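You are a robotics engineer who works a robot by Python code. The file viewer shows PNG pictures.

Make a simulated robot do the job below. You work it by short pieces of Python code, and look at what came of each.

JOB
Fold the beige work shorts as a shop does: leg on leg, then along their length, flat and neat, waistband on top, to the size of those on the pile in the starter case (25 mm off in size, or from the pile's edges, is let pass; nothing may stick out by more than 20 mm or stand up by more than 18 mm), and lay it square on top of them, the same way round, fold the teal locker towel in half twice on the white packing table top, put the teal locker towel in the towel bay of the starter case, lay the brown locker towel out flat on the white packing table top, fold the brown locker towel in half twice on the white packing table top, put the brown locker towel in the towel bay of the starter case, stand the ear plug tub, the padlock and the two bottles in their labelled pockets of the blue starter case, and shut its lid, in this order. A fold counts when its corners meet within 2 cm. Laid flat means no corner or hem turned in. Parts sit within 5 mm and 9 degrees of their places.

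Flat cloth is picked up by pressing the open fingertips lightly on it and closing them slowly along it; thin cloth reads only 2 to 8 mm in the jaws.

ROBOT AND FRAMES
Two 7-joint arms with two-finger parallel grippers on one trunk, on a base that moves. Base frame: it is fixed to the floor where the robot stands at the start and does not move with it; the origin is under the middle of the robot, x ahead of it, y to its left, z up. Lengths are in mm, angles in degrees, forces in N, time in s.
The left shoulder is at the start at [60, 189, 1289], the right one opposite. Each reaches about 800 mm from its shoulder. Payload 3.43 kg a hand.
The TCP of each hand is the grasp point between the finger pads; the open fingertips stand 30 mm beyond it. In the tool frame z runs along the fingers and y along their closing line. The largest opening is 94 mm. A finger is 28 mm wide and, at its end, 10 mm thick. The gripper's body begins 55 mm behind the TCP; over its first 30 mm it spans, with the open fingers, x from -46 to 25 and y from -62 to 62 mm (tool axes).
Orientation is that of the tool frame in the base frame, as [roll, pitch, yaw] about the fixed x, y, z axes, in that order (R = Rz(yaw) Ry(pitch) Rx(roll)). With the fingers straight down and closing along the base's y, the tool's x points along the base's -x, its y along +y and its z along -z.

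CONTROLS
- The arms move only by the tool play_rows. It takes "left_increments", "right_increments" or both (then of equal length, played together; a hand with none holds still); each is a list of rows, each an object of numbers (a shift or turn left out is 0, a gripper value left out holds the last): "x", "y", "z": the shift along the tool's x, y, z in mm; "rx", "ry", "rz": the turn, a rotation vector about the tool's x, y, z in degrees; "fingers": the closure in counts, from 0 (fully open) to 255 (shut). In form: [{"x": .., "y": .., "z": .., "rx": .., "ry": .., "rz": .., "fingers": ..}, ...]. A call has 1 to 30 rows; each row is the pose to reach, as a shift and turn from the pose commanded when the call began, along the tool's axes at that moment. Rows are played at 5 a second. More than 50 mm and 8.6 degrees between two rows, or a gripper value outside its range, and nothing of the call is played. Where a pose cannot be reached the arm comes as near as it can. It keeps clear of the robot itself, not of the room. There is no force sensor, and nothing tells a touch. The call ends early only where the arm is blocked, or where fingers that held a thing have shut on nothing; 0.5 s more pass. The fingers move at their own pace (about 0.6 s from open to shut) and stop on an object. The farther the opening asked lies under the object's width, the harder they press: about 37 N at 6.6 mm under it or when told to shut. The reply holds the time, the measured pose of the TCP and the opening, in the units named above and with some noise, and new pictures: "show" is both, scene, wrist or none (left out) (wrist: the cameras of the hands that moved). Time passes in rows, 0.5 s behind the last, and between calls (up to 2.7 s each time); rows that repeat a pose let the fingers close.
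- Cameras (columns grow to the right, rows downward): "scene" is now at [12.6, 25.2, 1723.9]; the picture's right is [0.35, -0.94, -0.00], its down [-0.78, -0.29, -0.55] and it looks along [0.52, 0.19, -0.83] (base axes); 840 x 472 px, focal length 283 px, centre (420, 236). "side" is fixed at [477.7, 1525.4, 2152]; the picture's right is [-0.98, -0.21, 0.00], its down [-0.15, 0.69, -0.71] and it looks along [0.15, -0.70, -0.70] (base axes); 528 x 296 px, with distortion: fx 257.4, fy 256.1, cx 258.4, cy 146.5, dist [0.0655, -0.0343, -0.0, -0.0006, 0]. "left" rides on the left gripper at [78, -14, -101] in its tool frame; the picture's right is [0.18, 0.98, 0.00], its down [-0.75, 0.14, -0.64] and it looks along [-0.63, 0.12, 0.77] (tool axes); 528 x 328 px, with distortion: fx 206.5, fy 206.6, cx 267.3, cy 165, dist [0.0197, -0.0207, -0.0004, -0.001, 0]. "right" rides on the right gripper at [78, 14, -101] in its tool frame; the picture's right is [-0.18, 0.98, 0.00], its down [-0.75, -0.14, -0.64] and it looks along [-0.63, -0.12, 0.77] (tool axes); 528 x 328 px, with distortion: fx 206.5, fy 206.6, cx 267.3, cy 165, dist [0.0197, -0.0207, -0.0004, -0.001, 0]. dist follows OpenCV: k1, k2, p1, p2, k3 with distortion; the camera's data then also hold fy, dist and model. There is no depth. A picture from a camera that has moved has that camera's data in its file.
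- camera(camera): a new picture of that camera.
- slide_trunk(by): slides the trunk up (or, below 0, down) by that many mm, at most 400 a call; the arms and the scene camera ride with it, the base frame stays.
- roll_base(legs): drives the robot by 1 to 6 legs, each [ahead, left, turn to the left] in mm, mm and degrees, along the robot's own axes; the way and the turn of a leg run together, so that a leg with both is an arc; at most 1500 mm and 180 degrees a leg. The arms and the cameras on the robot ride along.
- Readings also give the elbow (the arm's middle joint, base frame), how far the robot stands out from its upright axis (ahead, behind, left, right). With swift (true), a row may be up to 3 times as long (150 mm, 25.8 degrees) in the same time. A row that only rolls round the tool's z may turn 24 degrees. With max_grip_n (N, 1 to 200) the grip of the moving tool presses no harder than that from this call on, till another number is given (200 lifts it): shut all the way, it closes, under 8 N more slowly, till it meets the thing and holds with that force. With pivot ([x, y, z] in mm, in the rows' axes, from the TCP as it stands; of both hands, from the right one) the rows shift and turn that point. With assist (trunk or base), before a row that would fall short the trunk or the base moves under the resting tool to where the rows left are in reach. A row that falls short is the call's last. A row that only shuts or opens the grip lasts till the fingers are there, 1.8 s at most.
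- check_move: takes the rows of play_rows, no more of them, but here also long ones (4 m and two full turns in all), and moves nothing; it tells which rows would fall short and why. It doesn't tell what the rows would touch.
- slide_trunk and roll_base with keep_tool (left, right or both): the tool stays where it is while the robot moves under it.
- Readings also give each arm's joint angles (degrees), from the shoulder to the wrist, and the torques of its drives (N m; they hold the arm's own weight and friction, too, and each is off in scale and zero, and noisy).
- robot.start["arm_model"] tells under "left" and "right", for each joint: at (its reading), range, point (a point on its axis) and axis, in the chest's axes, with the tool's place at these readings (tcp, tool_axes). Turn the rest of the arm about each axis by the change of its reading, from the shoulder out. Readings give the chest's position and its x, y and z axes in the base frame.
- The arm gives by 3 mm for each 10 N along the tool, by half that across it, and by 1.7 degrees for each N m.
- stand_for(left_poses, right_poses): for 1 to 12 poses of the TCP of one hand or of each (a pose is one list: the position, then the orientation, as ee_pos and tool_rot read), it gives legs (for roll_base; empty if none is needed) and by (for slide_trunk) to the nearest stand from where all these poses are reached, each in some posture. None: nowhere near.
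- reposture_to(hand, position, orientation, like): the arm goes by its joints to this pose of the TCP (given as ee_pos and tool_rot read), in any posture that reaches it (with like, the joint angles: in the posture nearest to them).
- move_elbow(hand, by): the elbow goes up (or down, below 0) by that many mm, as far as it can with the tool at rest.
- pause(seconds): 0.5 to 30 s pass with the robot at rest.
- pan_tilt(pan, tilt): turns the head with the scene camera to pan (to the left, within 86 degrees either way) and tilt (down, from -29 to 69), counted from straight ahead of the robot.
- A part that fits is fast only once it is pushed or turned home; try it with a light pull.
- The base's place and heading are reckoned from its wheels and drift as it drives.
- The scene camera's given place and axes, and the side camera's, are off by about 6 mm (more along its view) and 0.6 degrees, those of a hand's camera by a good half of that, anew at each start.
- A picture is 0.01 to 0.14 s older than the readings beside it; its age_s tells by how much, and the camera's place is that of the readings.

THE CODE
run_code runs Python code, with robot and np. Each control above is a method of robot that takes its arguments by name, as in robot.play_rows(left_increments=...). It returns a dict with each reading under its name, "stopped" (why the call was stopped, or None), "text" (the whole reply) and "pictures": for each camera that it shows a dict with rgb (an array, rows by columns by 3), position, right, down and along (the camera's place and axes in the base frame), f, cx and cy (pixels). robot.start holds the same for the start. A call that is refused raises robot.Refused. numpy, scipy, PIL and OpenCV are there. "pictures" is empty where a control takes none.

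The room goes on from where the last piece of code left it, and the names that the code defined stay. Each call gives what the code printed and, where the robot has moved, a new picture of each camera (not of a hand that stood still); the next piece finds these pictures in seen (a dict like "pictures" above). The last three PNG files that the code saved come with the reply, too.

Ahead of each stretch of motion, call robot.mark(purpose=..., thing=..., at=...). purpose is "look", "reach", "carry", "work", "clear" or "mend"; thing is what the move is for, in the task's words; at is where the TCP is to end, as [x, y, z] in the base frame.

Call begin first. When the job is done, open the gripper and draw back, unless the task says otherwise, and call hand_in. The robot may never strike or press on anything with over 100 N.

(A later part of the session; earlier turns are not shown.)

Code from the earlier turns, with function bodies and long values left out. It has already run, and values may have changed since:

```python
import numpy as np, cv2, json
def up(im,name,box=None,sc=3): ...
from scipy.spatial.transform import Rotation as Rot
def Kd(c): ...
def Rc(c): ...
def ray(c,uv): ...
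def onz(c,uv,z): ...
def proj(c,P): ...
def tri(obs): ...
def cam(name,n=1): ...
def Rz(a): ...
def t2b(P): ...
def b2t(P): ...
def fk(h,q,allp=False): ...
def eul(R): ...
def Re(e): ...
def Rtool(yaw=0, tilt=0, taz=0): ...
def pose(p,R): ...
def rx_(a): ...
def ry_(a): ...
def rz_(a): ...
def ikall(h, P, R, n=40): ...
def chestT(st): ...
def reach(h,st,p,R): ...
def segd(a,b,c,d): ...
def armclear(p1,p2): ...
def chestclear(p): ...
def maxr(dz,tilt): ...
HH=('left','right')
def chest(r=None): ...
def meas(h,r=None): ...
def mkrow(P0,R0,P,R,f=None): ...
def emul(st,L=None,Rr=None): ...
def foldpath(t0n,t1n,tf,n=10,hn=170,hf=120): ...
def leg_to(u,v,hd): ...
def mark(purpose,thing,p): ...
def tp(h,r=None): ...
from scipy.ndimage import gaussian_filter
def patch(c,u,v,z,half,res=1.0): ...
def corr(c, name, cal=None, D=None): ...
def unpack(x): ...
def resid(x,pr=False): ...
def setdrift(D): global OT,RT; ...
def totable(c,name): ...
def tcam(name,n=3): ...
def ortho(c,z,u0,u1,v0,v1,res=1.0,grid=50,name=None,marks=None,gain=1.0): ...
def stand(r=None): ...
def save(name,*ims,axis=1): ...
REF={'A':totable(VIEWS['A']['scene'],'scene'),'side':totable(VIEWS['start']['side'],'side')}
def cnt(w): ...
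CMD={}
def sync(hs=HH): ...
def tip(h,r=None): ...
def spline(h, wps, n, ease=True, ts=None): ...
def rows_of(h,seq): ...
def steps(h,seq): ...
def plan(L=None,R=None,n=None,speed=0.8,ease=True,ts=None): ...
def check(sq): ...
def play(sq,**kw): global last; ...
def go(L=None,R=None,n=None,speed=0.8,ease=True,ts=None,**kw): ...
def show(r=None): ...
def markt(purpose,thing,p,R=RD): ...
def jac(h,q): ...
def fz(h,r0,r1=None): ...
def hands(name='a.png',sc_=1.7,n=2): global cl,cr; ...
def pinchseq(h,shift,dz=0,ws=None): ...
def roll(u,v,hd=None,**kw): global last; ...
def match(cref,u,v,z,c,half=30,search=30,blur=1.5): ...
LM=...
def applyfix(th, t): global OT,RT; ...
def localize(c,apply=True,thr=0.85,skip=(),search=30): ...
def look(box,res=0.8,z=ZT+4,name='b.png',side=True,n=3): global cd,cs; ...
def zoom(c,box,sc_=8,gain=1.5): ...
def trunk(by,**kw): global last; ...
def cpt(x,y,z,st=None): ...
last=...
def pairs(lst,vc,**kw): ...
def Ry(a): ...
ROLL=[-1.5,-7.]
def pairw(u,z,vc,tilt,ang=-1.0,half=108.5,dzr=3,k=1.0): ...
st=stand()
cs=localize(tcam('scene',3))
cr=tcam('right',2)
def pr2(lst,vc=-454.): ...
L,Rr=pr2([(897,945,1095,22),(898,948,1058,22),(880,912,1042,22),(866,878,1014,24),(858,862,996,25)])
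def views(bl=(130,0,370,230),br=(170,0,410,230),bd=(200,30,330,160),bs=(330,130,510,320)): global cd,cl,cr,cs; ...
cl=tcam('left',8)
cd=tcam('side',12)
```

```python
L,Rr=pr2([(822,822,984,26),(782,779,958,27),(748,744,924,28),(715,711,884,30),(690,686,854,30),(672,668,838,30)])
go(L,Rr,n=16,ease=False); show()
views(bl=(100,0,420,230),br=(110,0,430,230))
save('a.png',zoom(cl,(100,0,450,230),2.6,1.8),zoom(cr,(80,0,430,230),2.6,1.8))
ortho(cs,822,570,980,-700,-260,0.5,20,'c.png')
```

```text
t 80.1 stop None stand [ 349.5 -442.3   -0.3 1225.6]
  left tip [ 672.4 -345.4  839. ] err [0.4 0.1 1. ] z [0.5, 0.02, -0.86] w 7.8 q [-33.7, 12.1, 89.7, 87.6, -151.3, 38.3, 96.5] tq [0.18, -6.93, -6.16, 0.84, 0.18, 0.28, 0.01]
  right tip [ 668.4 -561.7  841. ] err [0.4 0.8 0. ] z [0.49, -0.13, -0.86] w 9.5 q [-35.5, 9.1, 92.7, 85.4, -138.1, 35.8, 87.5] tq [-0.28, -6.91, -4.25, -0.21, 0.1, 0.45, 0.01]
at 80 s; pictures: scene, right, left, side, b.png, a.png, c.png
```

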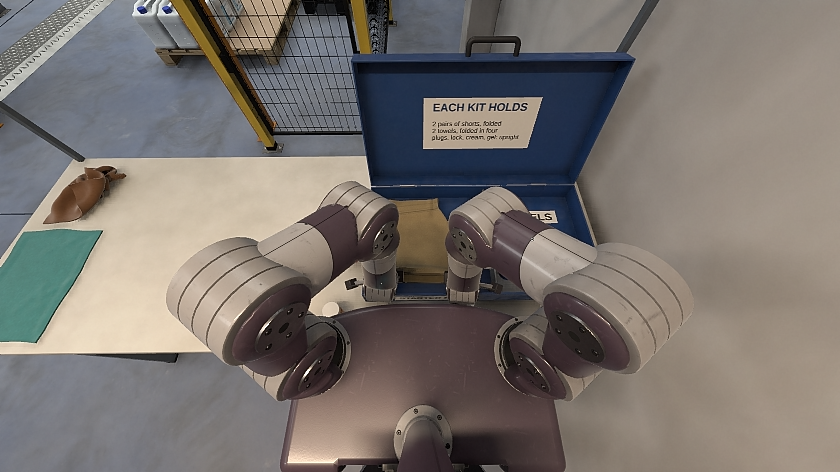

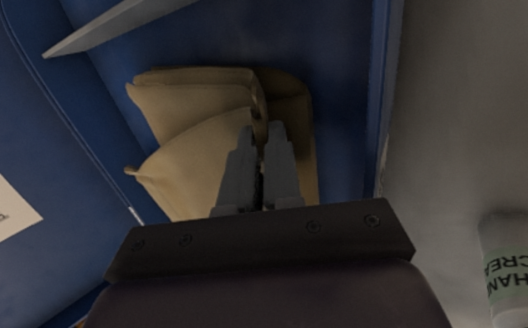

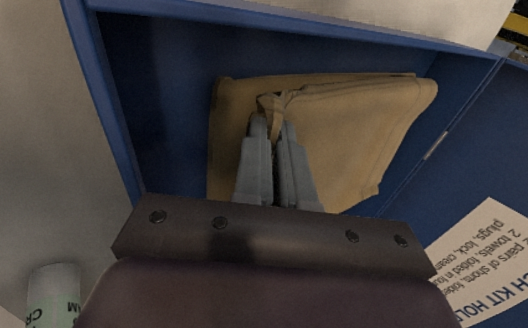

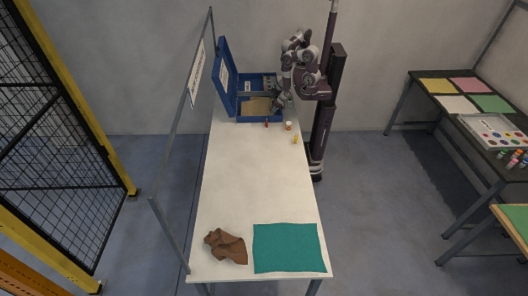

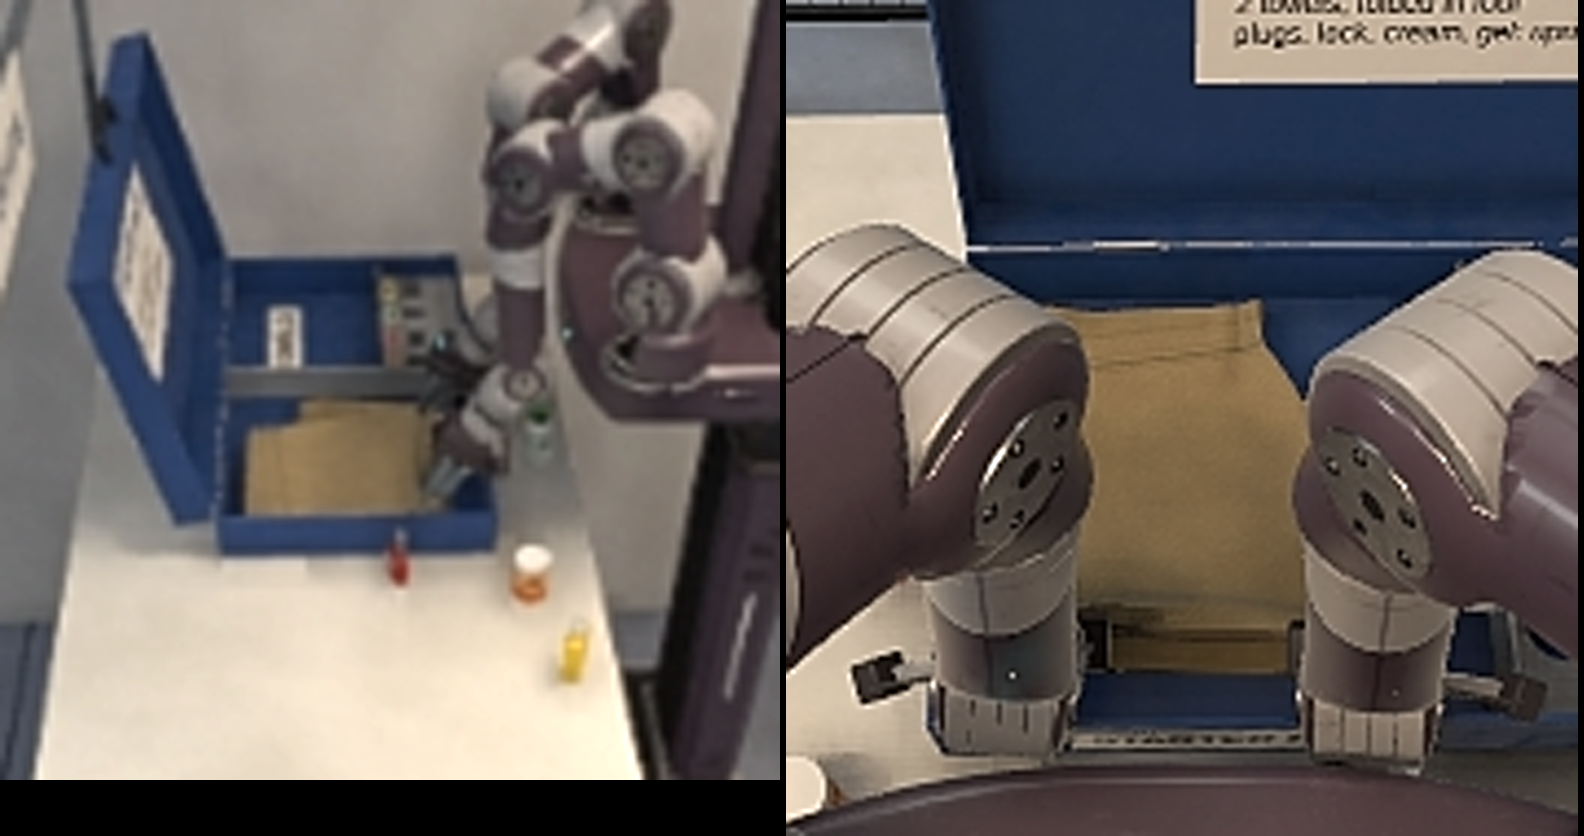

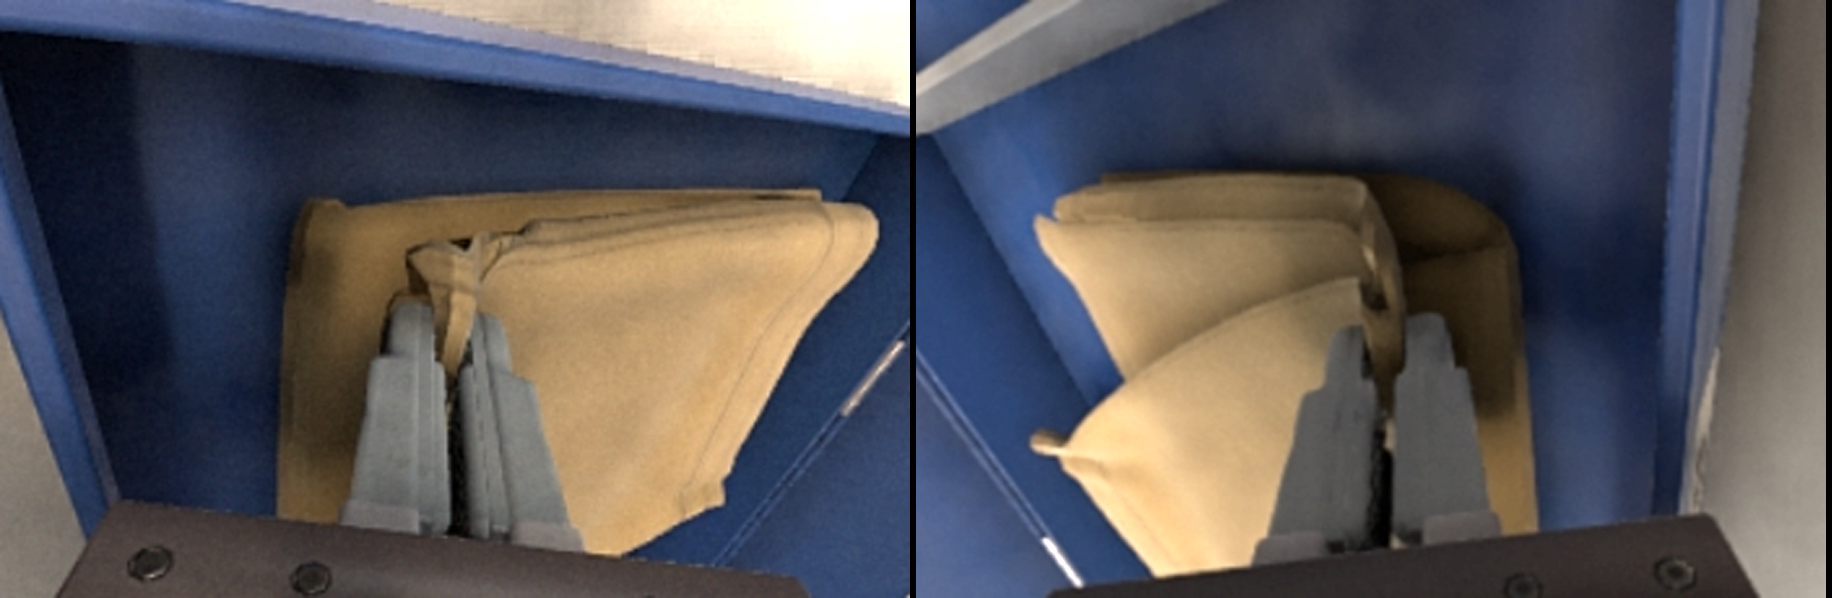

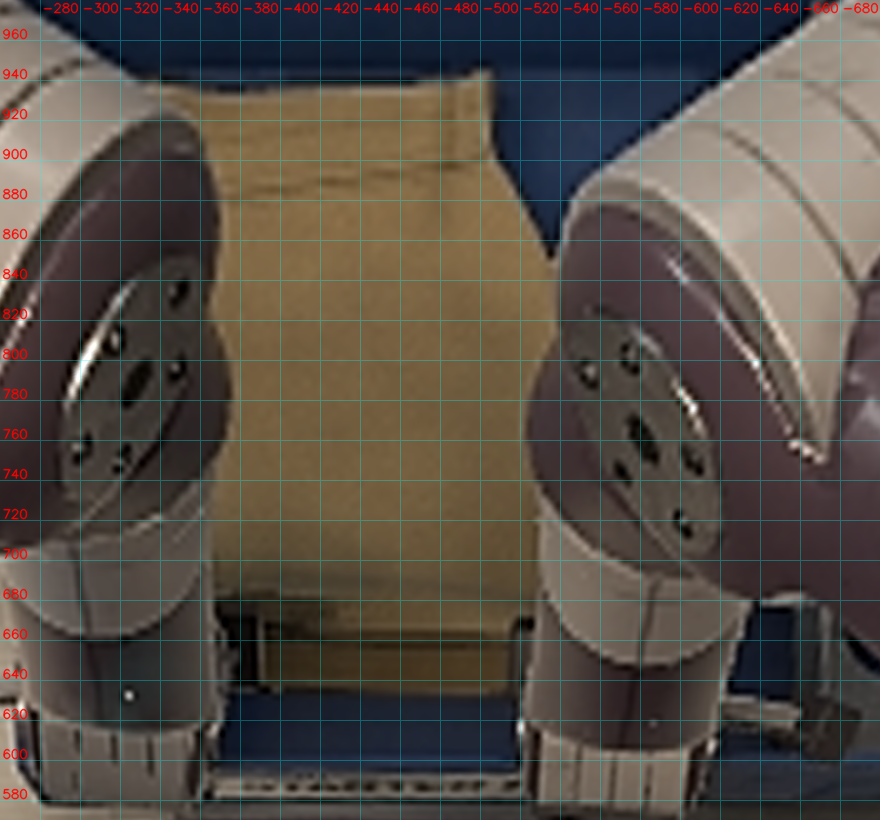

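```python
save('a.png',ortho(cl,815,590,980,-480,-270,0.45,20,gain=2.0),ortho(cr,815,590,980,-660,-450,0.45,20,gain=2.0),ortho(cd,822,590,980,-680,-270,0.45,20,gain=1.3))
```

```text
at 80 s; pictures: a.png
```

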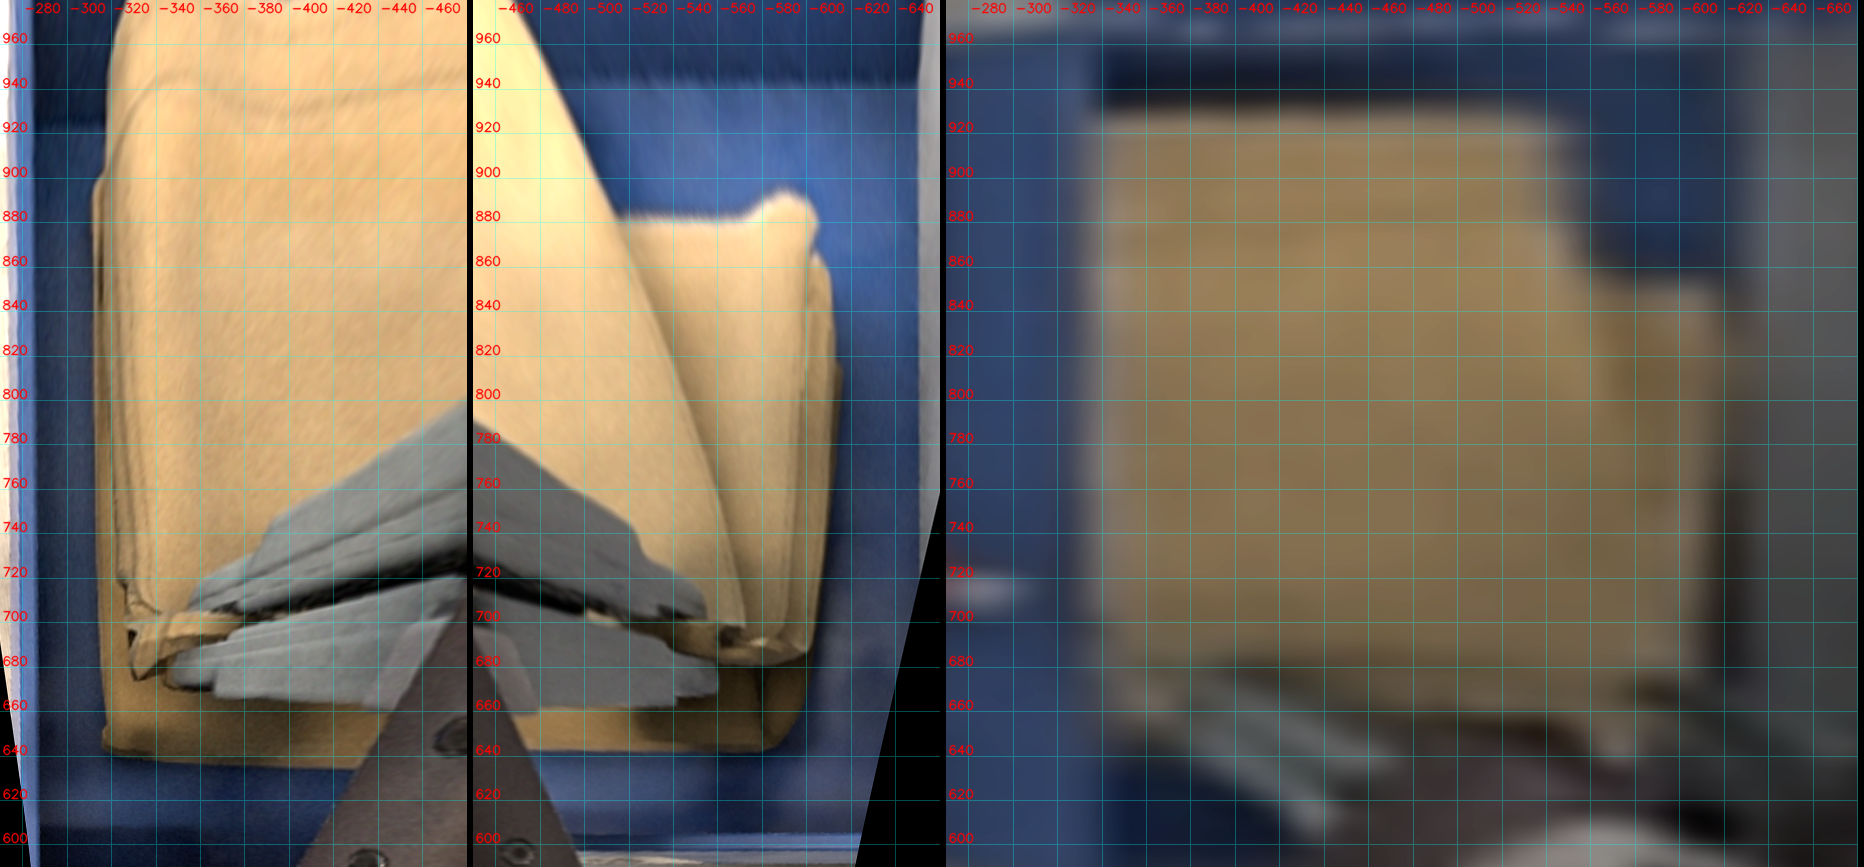

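```python
L,Rr=pr2([(652,646,833,23)],vc=-452)
r0=last
go(L,Rr,n=4)
for h in HH: print(h,fz(h,r0))
markt('clear','beige work shorts',[645,-345,885])
pl,pr_=CMD['left'][0],CMD['right'][0]
go([(pl+[3,0,0],None,22),(pl+[0,0,16],None,24),(pl+[-8,0,52],None,24)],[(pr_+[3,0,0],None,23),(pr_+[0,0,16],None,24),(pr_+[-8,0,52],None,24)],n=7,ease=False,ts=[0.3,0.6,1]); show()
views()
save('a.png',zoom(cl,(150,0,450,200),3,1.8),zoom(cr,(80,0,380,200),3,1.8))
ortho(cs,822,570,980,-700,-260,0.5,20,'c.png')
```

```text
left (np.float64(12.160980903574398), [-1.29, 2.61, 2.69, 1.49, -0.01, -0.87, 0.03])
right (np.float64(2.0925770349107005), [0.05, 0.26, 0.69, -0.03, -0.11, -0.53, 0.04])
t 84.0 stop None stand [ 349.4 -442.2   -0.3 1231.9]
  left tip [ 644.8 -343.2  884.7] err [ 0.8  0.4 -0.3] z [0.39, 0.01, -0.92] w 24.1 q [-32.8, 1.1, 82.7, 102.8, -152.4, 28.9, 95.1] tq [-0.6, -5.65, -8.68, -0.12, 0.1, 0.38, -0.04]
  right tip [ 638.7 -559.8  885.9] err [ 0.7  0.6 -2.1] z [0.39, -0.13, -0.91] w 24.5 q [-36.9, 1.0, 83.0, 101.7, -133.6, 27.7, 84.4] tq [-0.46, -6.54, -4.87, -1.05, -0.1, 0.57, 0.04]
at 84 s; pictures: scene, right, left, side, b.png, a.png, c.png
```

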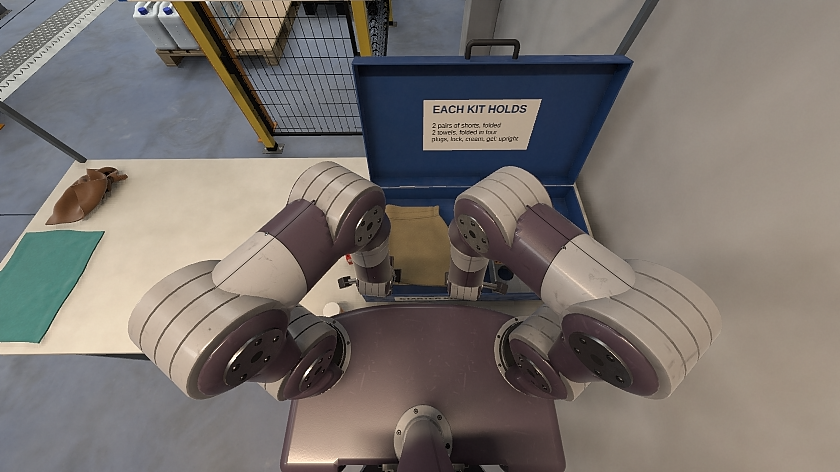

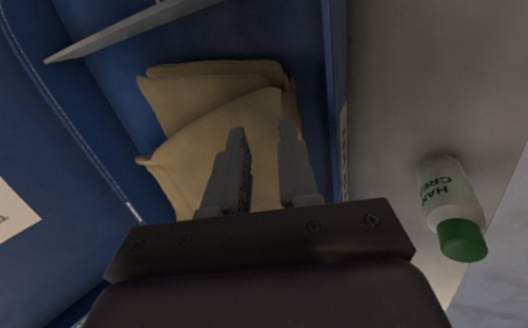

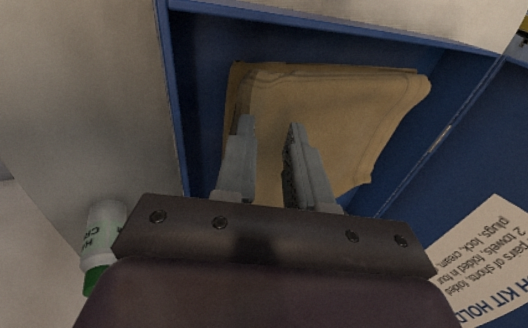

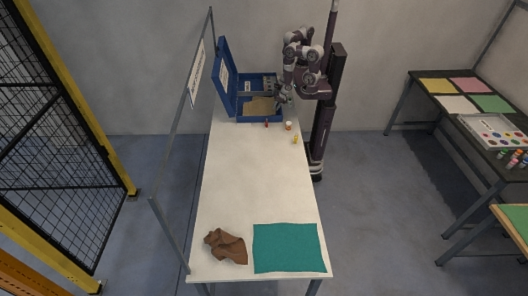

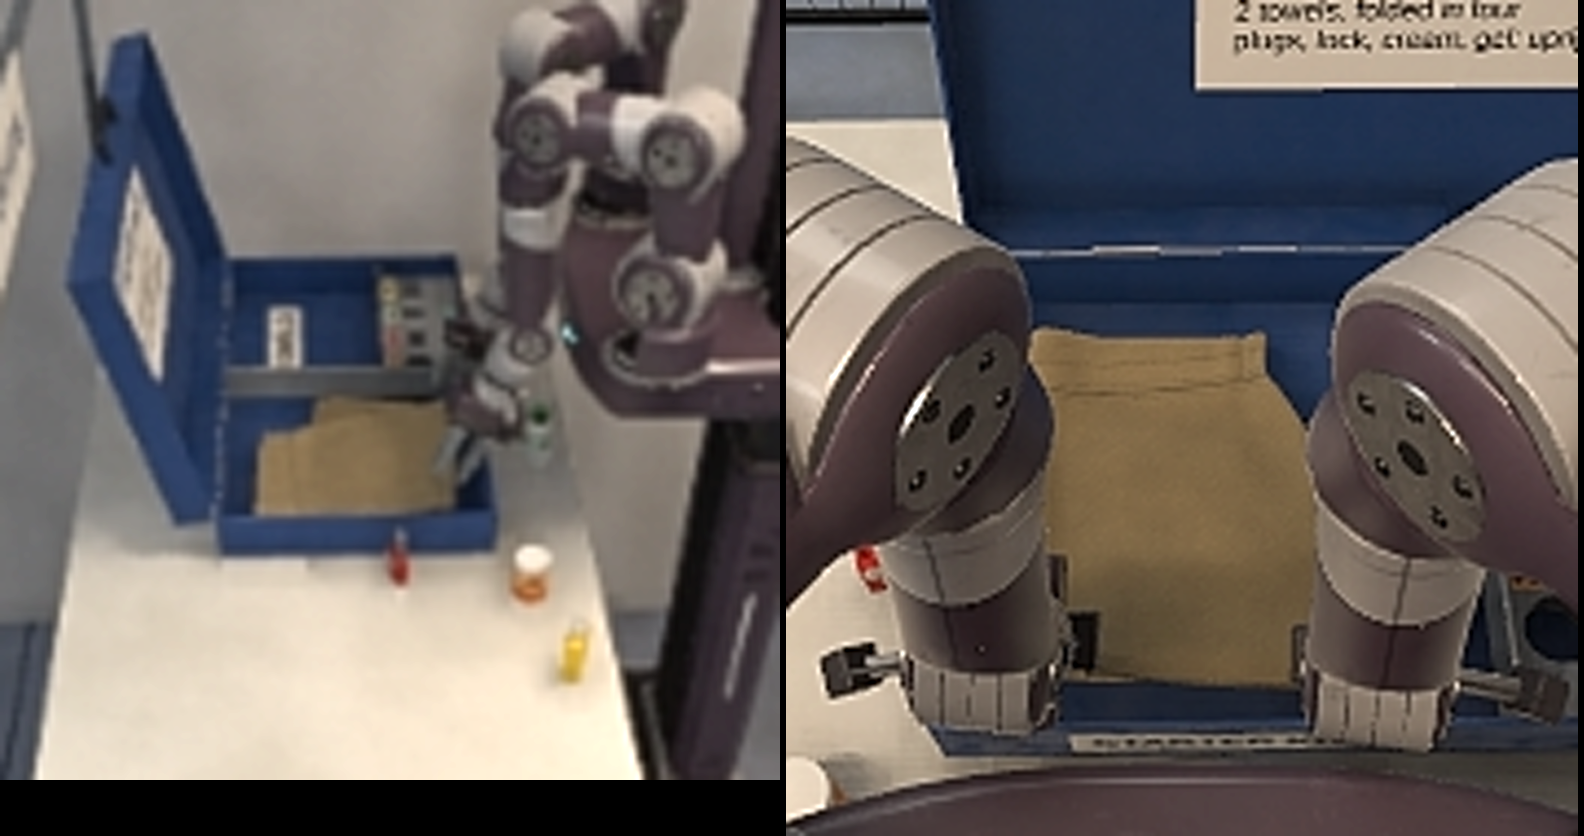

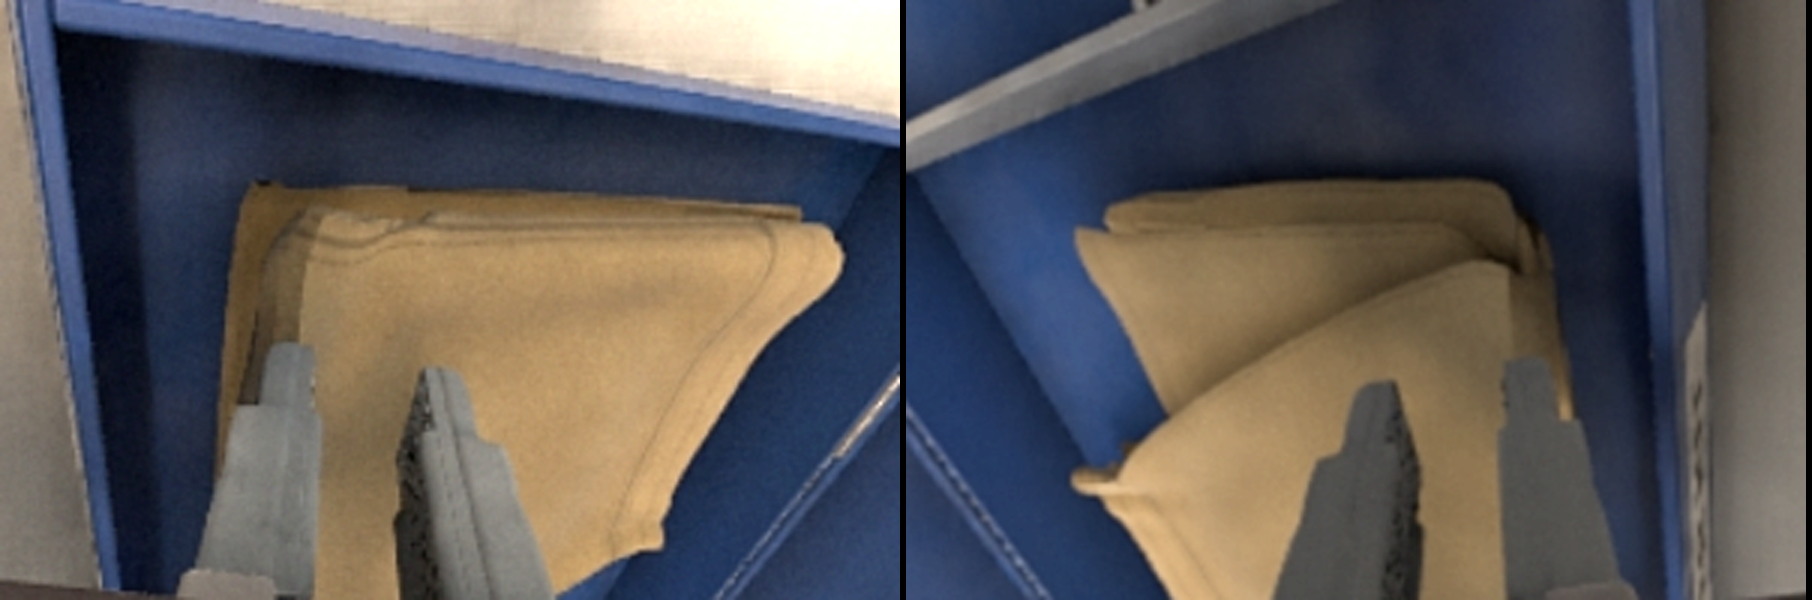

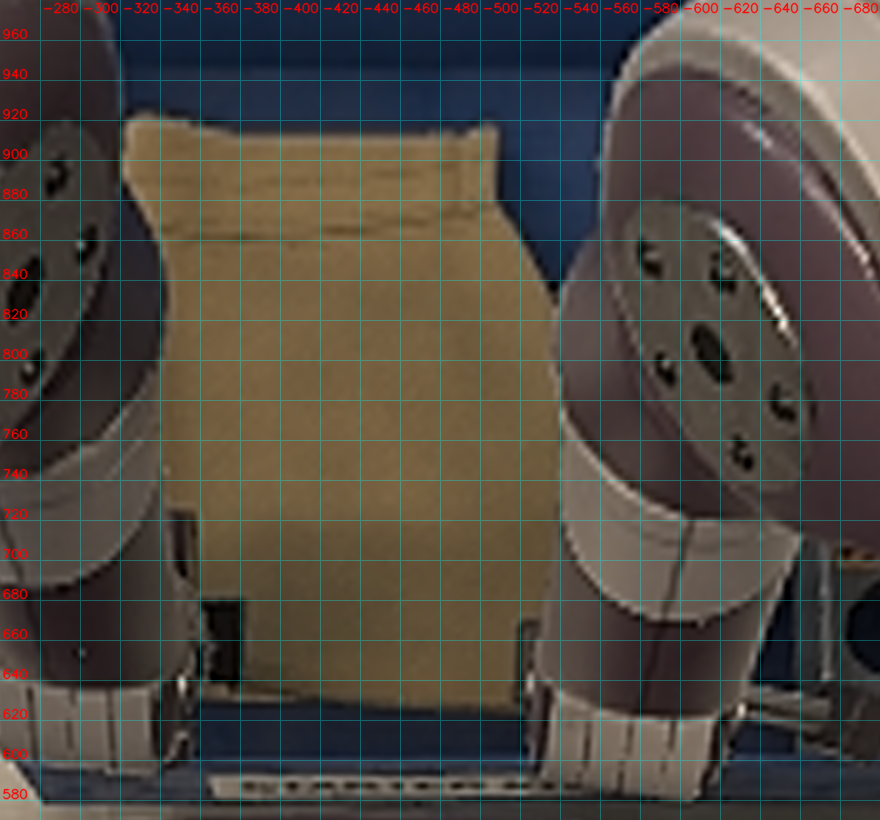

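```python
c1l=tcam('left',8);c1r=tcam('right',8);c1s=tcam('scene',6)
markt('work','beige work shorts',[660,-345,824])
go([([664,-345,872],Rtool(-91),3)],[([658,-562,875],Rtool(89),3)],n=5); show()
cl=tcam('left',8);cr=tcam('right',8);cs=tcam('scene',6)
def sweep(cams,box,zs,res=1.0,win=9,hp=6):
    best=None;S=[]
    for z in zs:
        g=[]
        for c in cams:
            a=ortho(c,z,*box,res,0).astype(np.float32).mean(2); a=np.log(a+5)
            a=gaussian_filter(a,1.0)-gaussian_filter(a,hp); g.append(a)
        sc_=0
        for i in range(len(g)):
            for j in range(i):
                sc_=sc_+gaussian_filter(g[i]*g[j],win)/np.sqrt(gaussian_filter(g[i]**2,win)*gaussian_filter(g[j]**2,win)+1e-12)
        S.append(sc_/(len(g)*(len(g)-1)/2))
    S=np.array(S); return np.array(zs)[S.argmax(0)],S.max(0)
def table_(Z,Q,box,res,step,thr=0.6):
    u0,u1,v0,v1=box
    print('     ',' '.join('%5d'%v for v in np.arange(v1,v0,-step)))
    for u in np.arange(u1,u0,-step):
        i=int((u1-u)/res); print('%5d'%u,' '.join(('%5d'%Z[i,int((v1-v)/res)]) if Q[i,int((v1-v)/res)]>thr else '    .' for v in np.arange(v1,v0,-step)))
box=(620,920,-440,-300); Z,Q=sweep([c1l,cl],box,np.arange(800,865,1.),win=6); table_(Z,Q,box,1,10)
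box=(620,860,-630,-490); Z,Q=sweep([c1r,cr],box,np.arange(800,865,1.),win=6); table_(Z,Q,box,1,10)
save('a.png',zoom(cl,(150,0,450,200),3,1.8),zoom(cr,(80,0,380,200),3,1.8))
```

```text
t 86.2 stop None stand [ 349.4 -442.2   -0.3 1232. ]
  left tip [ 665.5 -344.8  871.6] err [ 1.5  0.2 -0.4] z [-0.0, 0.0, -1.0] w 11.6 q [-19.5, 27.8, 48.1, 104.5, -148.1, 0.2, 76.9] tq [-0.82, -9.26, -8.85, 0.19, 0.09, -0.08, 0.04]
  right tip [ 659.2 -561.4  872.7] err [ 1.2  0.6 -2.3] z [0.0, 0.0, -1.0] w 3.1 q [-16.1, 22.8, 54.8, 102.3, -137.1, 0.0, 63.7] tq [-0.58, -9.05, -5.29, -1.65, -0.09, -0.02, 0.07]
       -300  -310  -320  -330  -340  -350  -360  -370  -380  -390  -400  -410  -420  -430
  920   807   807   807   807   834   829   830   821   820   820   820   820   820   821
  910   810   811   810   835   837   830   828   826   826   820   820   820   821   821
  900   813   816     .   838   835   830   827   826   825   826   826   825   825   824
  890   821     .   839   839   837   833   830   828   827   827   827   827   827   826
  880   800     .   841   841   800   836   833   829   828   829   829   828   829   829
  870   801   844   844   843   800   800   835   831   830   830   829   828   828   828
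  860   804   849   848   844   806   800   835   832   829   828   828   827   828   827
  850   808   854   852   842   812   800   834   831   829   828   828   827   828   827
  840   800     .   857   841   804   800   800     .     .     .     .     .   829   829
  830   831     .   844   841   812   800   801   824     .     .     .     .   828     .
  820   859     .   847   841   818   815   804   830     .     .     .     .     .     .
  810   800   800   852   842   813   821   808     .     .     .     .     .     .     .
  800   800   800   859   850   811   828   809   800     .     .     .     .     .     .
  790   800   804   864   858   815   834   810     .     .     .     .     .     .     .
  780   864   864   864   835   820   837   816     .     .     .     .     .     .     .
  770   864   864   863   841   851   836     .     .     .     .     .     .     .     .
  760   864   864   862   845   817   839     .     .     .     .     .     .     .     .
  750   864   864   862   844   802   800   817     .     .     .     .     .     .   839
  740   864   864   862   851   810   800   824     .     .     .     .     .     .   827
  730   800   801   800   856   816   838     .     .     .     .     .   829   829     .
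  720   801   806   802   844   822   800     .     .     .     .     .     .     .     .
  710   803   806   864   845   826   811     .     .     .     .     .     .     .     .
  700   800   810   864   854   830     .     .     .     .     .     .     .     .     .
  690   835   836   864   860   858     .     .     .   864     .     .     .   864     .
  680   852   852   864   853   862     .     .     .   864     .     .   864   864   864
  670   864   800   864   838   833     .     .     .   864     .     .   811   864   807
  660   800   800   864   847     .     .     .     .     .     .     .     .   812     .
  650   800   800   863   864     .     .     .   809   808   807     .     .     .     .
  640   802   814   814   814   816   818   851   814   811   835   833   831   829   827
  630   800   815   814   814   818   819   819   818   818   832   831   830   829   827
       -490  -500  -510  -520  -530  -540  -550  -560  -570  -580  -590  -600  -610  -620
  860   839   846   846   847   833   841   842   824   825   826   803   803     .   855
  850   845   845   845   846   836   839   828   828   828   830   831   831     .     .
  840   846   845   842   839   839   830   830   830   830   832   834   833   831   828
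  830   847   837   840   840   841   830   830   829   830   831   833   833   832   831
  820   835   836   840   841   843   832   830   829   829   831   832   834   833   832
  810   838   838   841   841   837   837   835   832   832   833   835   836   836   836
  800   834   836   846   841   840   840   839   838   837   817   816   810   803   816
  790   836   839     .   851   840   841   842   843   843   823   822   800   807   809
  780   839   840     .   833   839   840   841   843   848   800   800   805   809   809
  770     .     .     .   835   838   838   839   841   843   815   808   811   812   813
  760     .     .     .     .   838   838   838   839   842   832   809   812   814   815
  750   841     .     .     .     .   836   836   837   839   844   809   812   815   814
  740   846     .     .     .     .   837   836   837   838   810   812   812   813   811
  730   828     .     .     .     .     .   837   837   837   833   817   812   812   812
  720   828   826     .     .     .     .   837   836   836   834   824   811   811   811
  710   821   824     .     .     .     .     .   834   835   835   820   810   810   810
  700     .     .     .     .     .     .     .   832   834   834   824   803   804   813
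  690     .     .     .     .     .     .     .   833   834   834   803   804   804   829
  680     .     .     .     .     .     .     .   831   835   835   803   808   806   800
  670     .     .     .     .     .     .     .   826   835   835   800   808   809   803
  660     .     .     .     .     .     .   812   820   836   836   832   814   807   809
  650     .     .     .     .     .     .     .     .   840   837   837   822   810   813
  640   825   827   830     .     .     .     .     .   864   847     .   822   803   810
  630   825   827   830   833   837   838   839   851   864     .     .   800   801   807
at 86 s; pictures: scene, right, left, side, a.png
```

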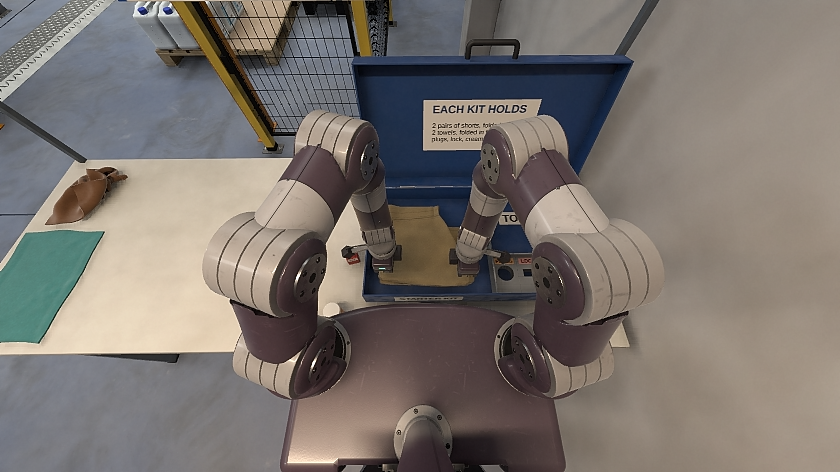

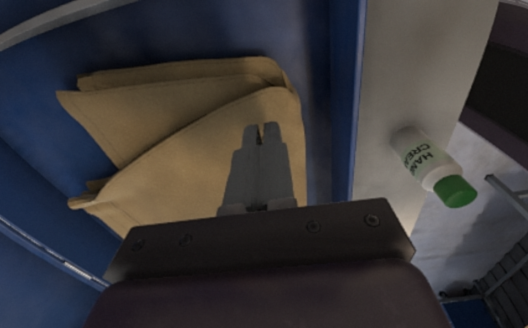

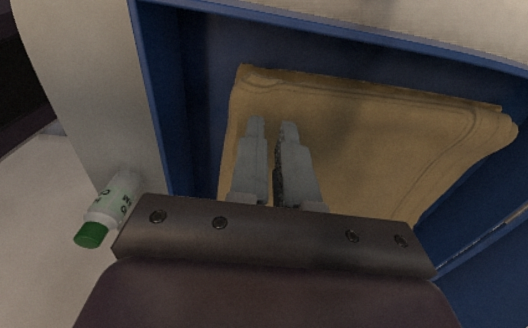

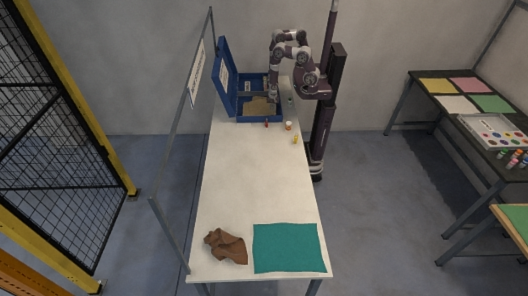

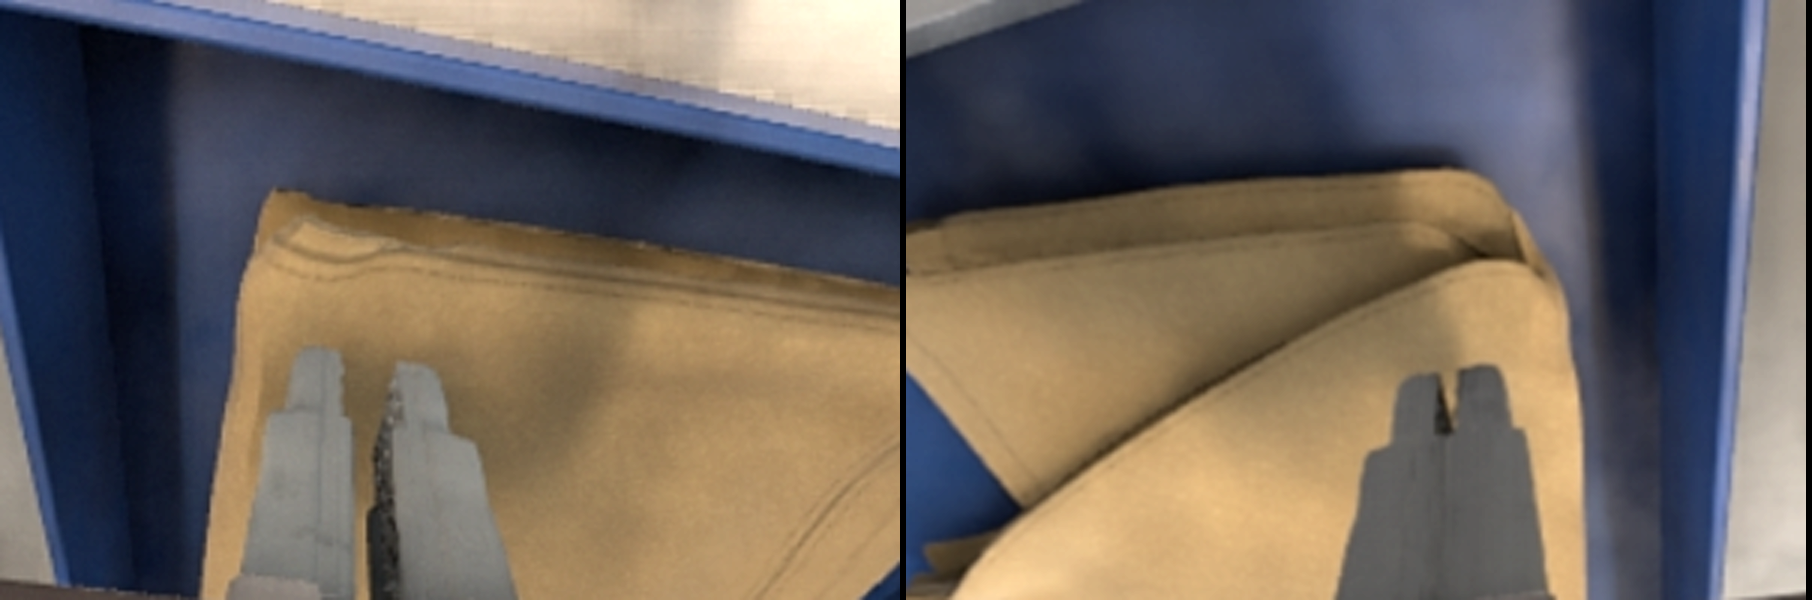

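```python
c1l,c1r=cl,cr; r0=last
markt('work','beige work shorts',[672,-338,822])
go([([672,-338,842],None,30),([672,-338,819],None,30)],[([657,-570,846],None,14),([657,-570,822],None,14)],n=5,ease=False); show()
for h in HH: print(h,fz(h,r0))
c2l=tcam('left',6);c2r=tcam('right',6)
save('a.png',zoom(c2l,(150,0,450,200),3,1.8),zoom(c2r,(80,0,380,200),3,1.8))
```

```text
t 87.9 stop None stand [ 349.4 -442.2   -0.3 1232.6]
  left tip [ 670.4 -338.2  826.7] err [-1.6 -0.2  7.7] z [-0.01, -0.0, -1.0] w 27.5 q [-17.2, 31.9, 58.5, 89.8, -148.0, -0.6, 74.5] tq [-0.66, -3.56, -4.01, -0.95, 0.06, 0.59, 0.01]
  right tip [ 657.8 -568.8  827.4] err [0.8 1.2 5.4] z [0.01, 0.01, -1.0] w 14.3 q [-14.2, 22.5, 72.2, 84.4, -136.5, -0.2, 61.3] tq [-0.57, -4.38, -2.17, -2.23, -0.17, -0.02, -0.07]
left (np.float64(21.766397801570164), [0.16, 5.7, 4.84, -1.14, -0.03, 0.67, -0.03])
right (np.float64(16.699355285657184), [0.01, 4.67, 3.12, -0.58, -0.08, 0.0, -0.14])
at 90 s; pictures: scene, right, left, side, a.png
```

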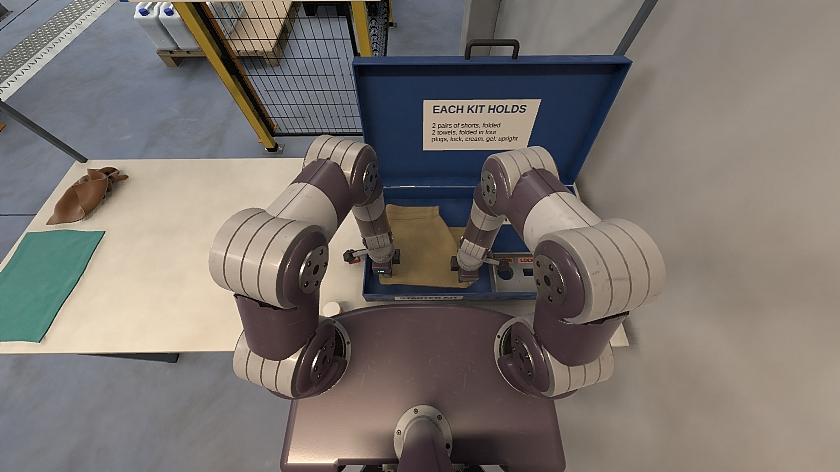

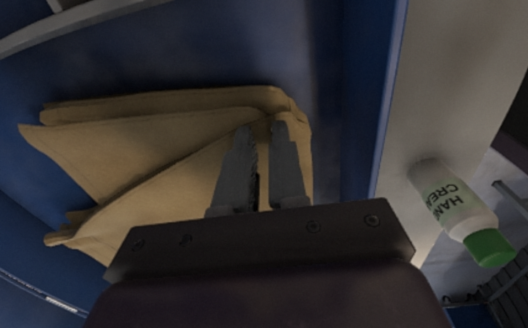

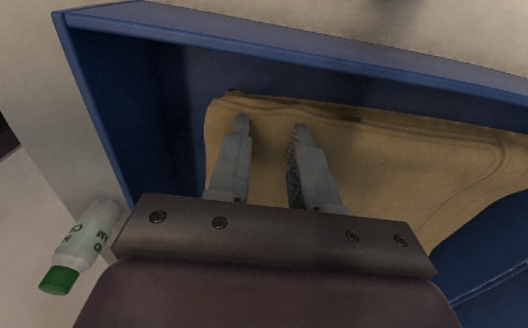

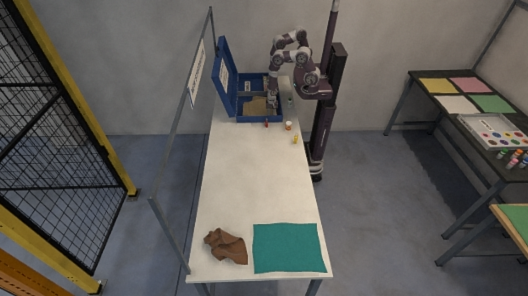

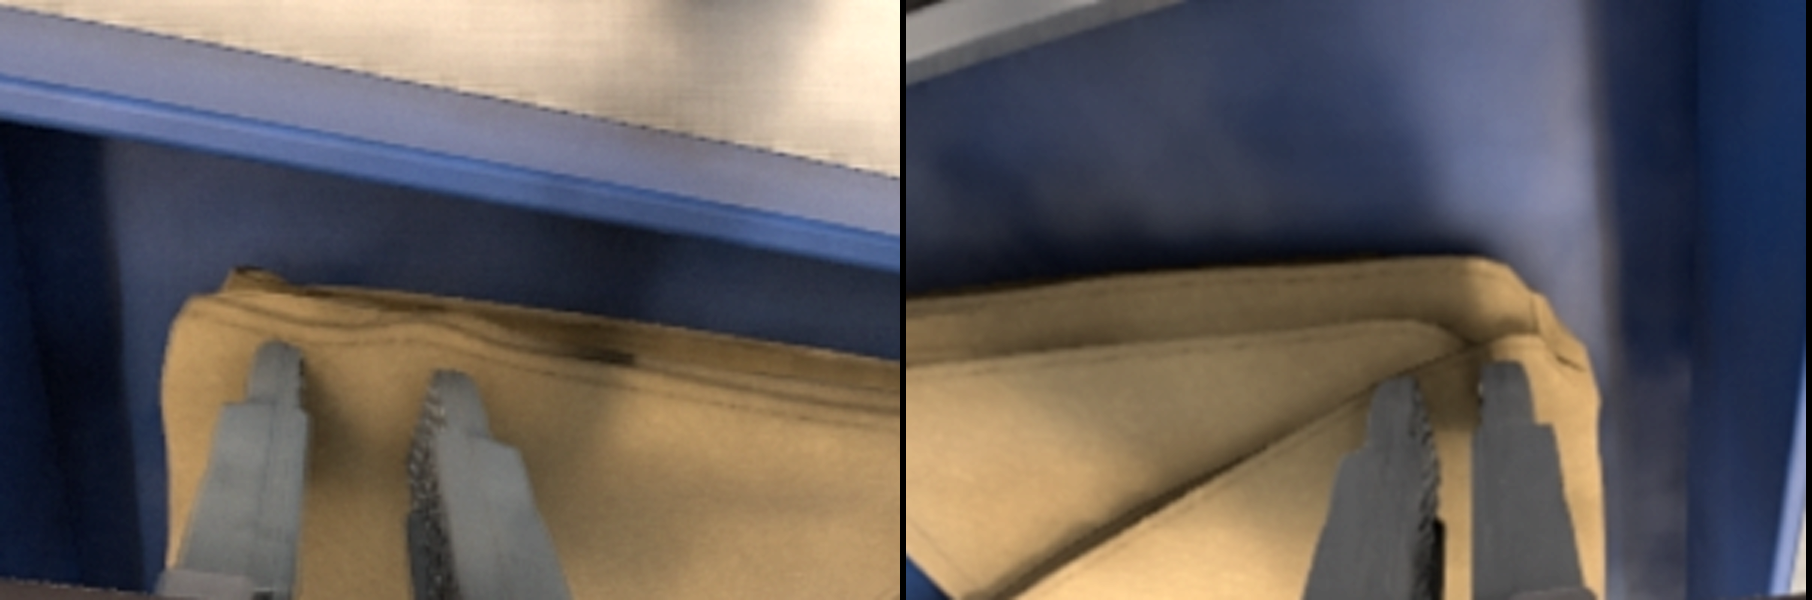

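```python
markt('work','beige work shorts',[884,-334,820])
Lw=[([680,-338,848],None,34),([735,-337,860],None,50),([778,-336,848],None,56),([782,-336,821],None,56),([790,-336,850],None,54),([840,-335,860],None,36),([880,-334,848],None,22),([884,-334,816],None,22)]
Rw=[([656,-566,846],None,14),([650,-540,852],None,14),([646,-510,846],None,14),([646,-508,823],None,14),([646,-503,846],None,14),([647,-475,852],None,14),([648,-445,846],None,14),([648,-442,823],None,14)]
ts=np.cumsum([2,2,2,3,2,2,2,3])/18
go(Lw,Rw,n=18,ease=False,ts=ts); show()
for h in HH: print(h,fz(h,r0))
markt('clear','beige work shorts',[860,-330,880])
go([([884,-334,845],),([862,-330,878],)],[([648,-444,846],),([670,-500,880],)],n=5); show()
c1l=tcam('left',8);c1r=tcam('right',8);cs=tcam('scene',6);cd=tcam('side',8)
save('a.png',zoom(c1l,(20,0,400,230),2.4,1.8),zoom(c1r,(30,0,410,230),2.4,1.8))
save('b.png',ortho(cs,828,570,980,-700,-260,0.5,20),ortho(cd,828,570,980,-700,-260,0.5,20,gain=1.3))
```

```text
NOT MOVED: left hand would fall short: row 5, 6, 7, 8, 9, 10, 11, 12, 13, 14, 15, 16, 17, 18 (row 5: joint 5 at its end (1 is at the shoulder); short by 28.0 mm and 0.0 degrees; another posture of the arm reaches the last pose; with assist the robot looks for a place from which the rows are in reach)
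t 87.9 stop None stand [ 349.4 -442.2   -0.3 1232.6]
  left tip [ 670.4 -338.2  826.7] err [-1.6 -0.2  7.7] z [-0.01, -0.0, -1.0] w 27.5 q [-17.2, 31.9, 58.5, 89.8, -148.0, -0.6, 74.5] tq [-0.66, -3.56, -4.01, -0.95, 0.06, 0.59, 0.01]
  right tip [ 657.8 -568.8  827.4] err [0.8 1.2 5.4] z [0.01, 0.01, -1.0] w 14.3 q [-14.2, 22.5, 72.2, 84.4, -136.5, -0.2, 61.3] tq [-0.57, -4.38, -2.17, -2.23, -0.17, -0.02, -0.07]
left (np.float64(21.766397801570164), [0.16, 5.7, 4.84, -1.14, -0.03, 0.67, -0.03])
right (np.float64(16.699355285657184), [0.01, 4.67, 3.12, -0.58, -0.08, 0.0, -0.14])
Traceback (most recent call last):
  File "code48", line 9, in <module>
    go([([884,-334,845],),([862,-330,878],)],[([648,-444,846],),([670,-500,880],)],n=5); show()
    ~~^^^^^^^^^^^^^^^^^^^^^^^^^^^^^^^^^^^^^^^^^^^^^^^^^^^^^^^^^^^^^^^^^^^^^^^^^^^^^^^^^
  File "code15", line 56, in go
    return play(sq,**kw)
  File "code15", line 48, in play
    last=robot.play_rows(**{h+'_increments':rows_of(h,x) for h,x in part.items()},**kw)
Refused: row 1 steps farther than a row can; nothing moved
at 90 s; pictures: scene, side
```

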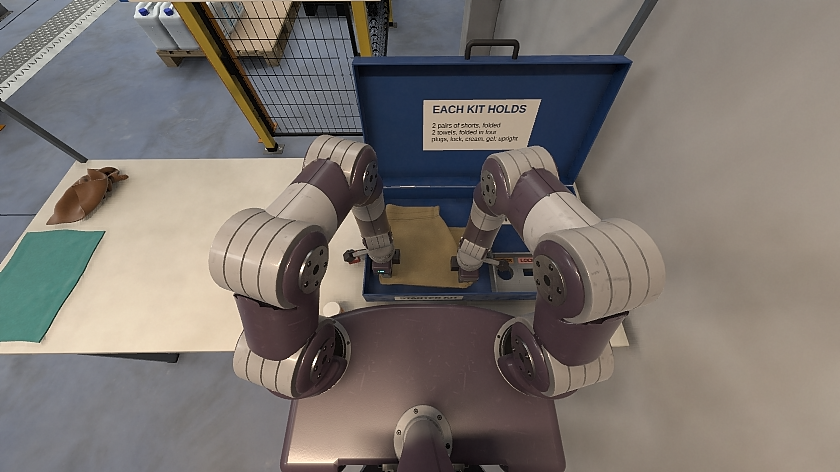

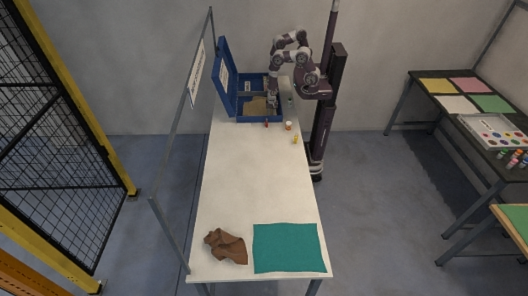

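```python
class NotMoved(Exception): pass
def go(L=None,R=None,n=None,speed=0.8,ease=True,ts=None,**kw):
    sq=plan(L,R,n,speed,ease,ts); t=check(sq)
    if 'every row is in reach' not in t: raise NotMoved(t)
    if not play(sq,**kw): raise NotMoved('stopped: '+str(last['stopped']))
    return True
for lean in (3,6,9):
    A=Rtool(-91,lean,70)
    Lw=[([680,-338,848],A,34),([735,-337,860],None,50),([778,-336,848],None,56),([782,-336,821],None,56),([790,-336,850],None,54),([840,-335,860],None,36),([880,-334,848],None,22),([884,-334,816],Rtool(-91,2,70),22)]
    print(lean,check(plan(Lw,Rw,n=18,ease=False,ts=ts)))
```

```text
3 every row is in reach
6 every row is in reach
9 every row is in reach
at 94 s; pictures: scene, side
```

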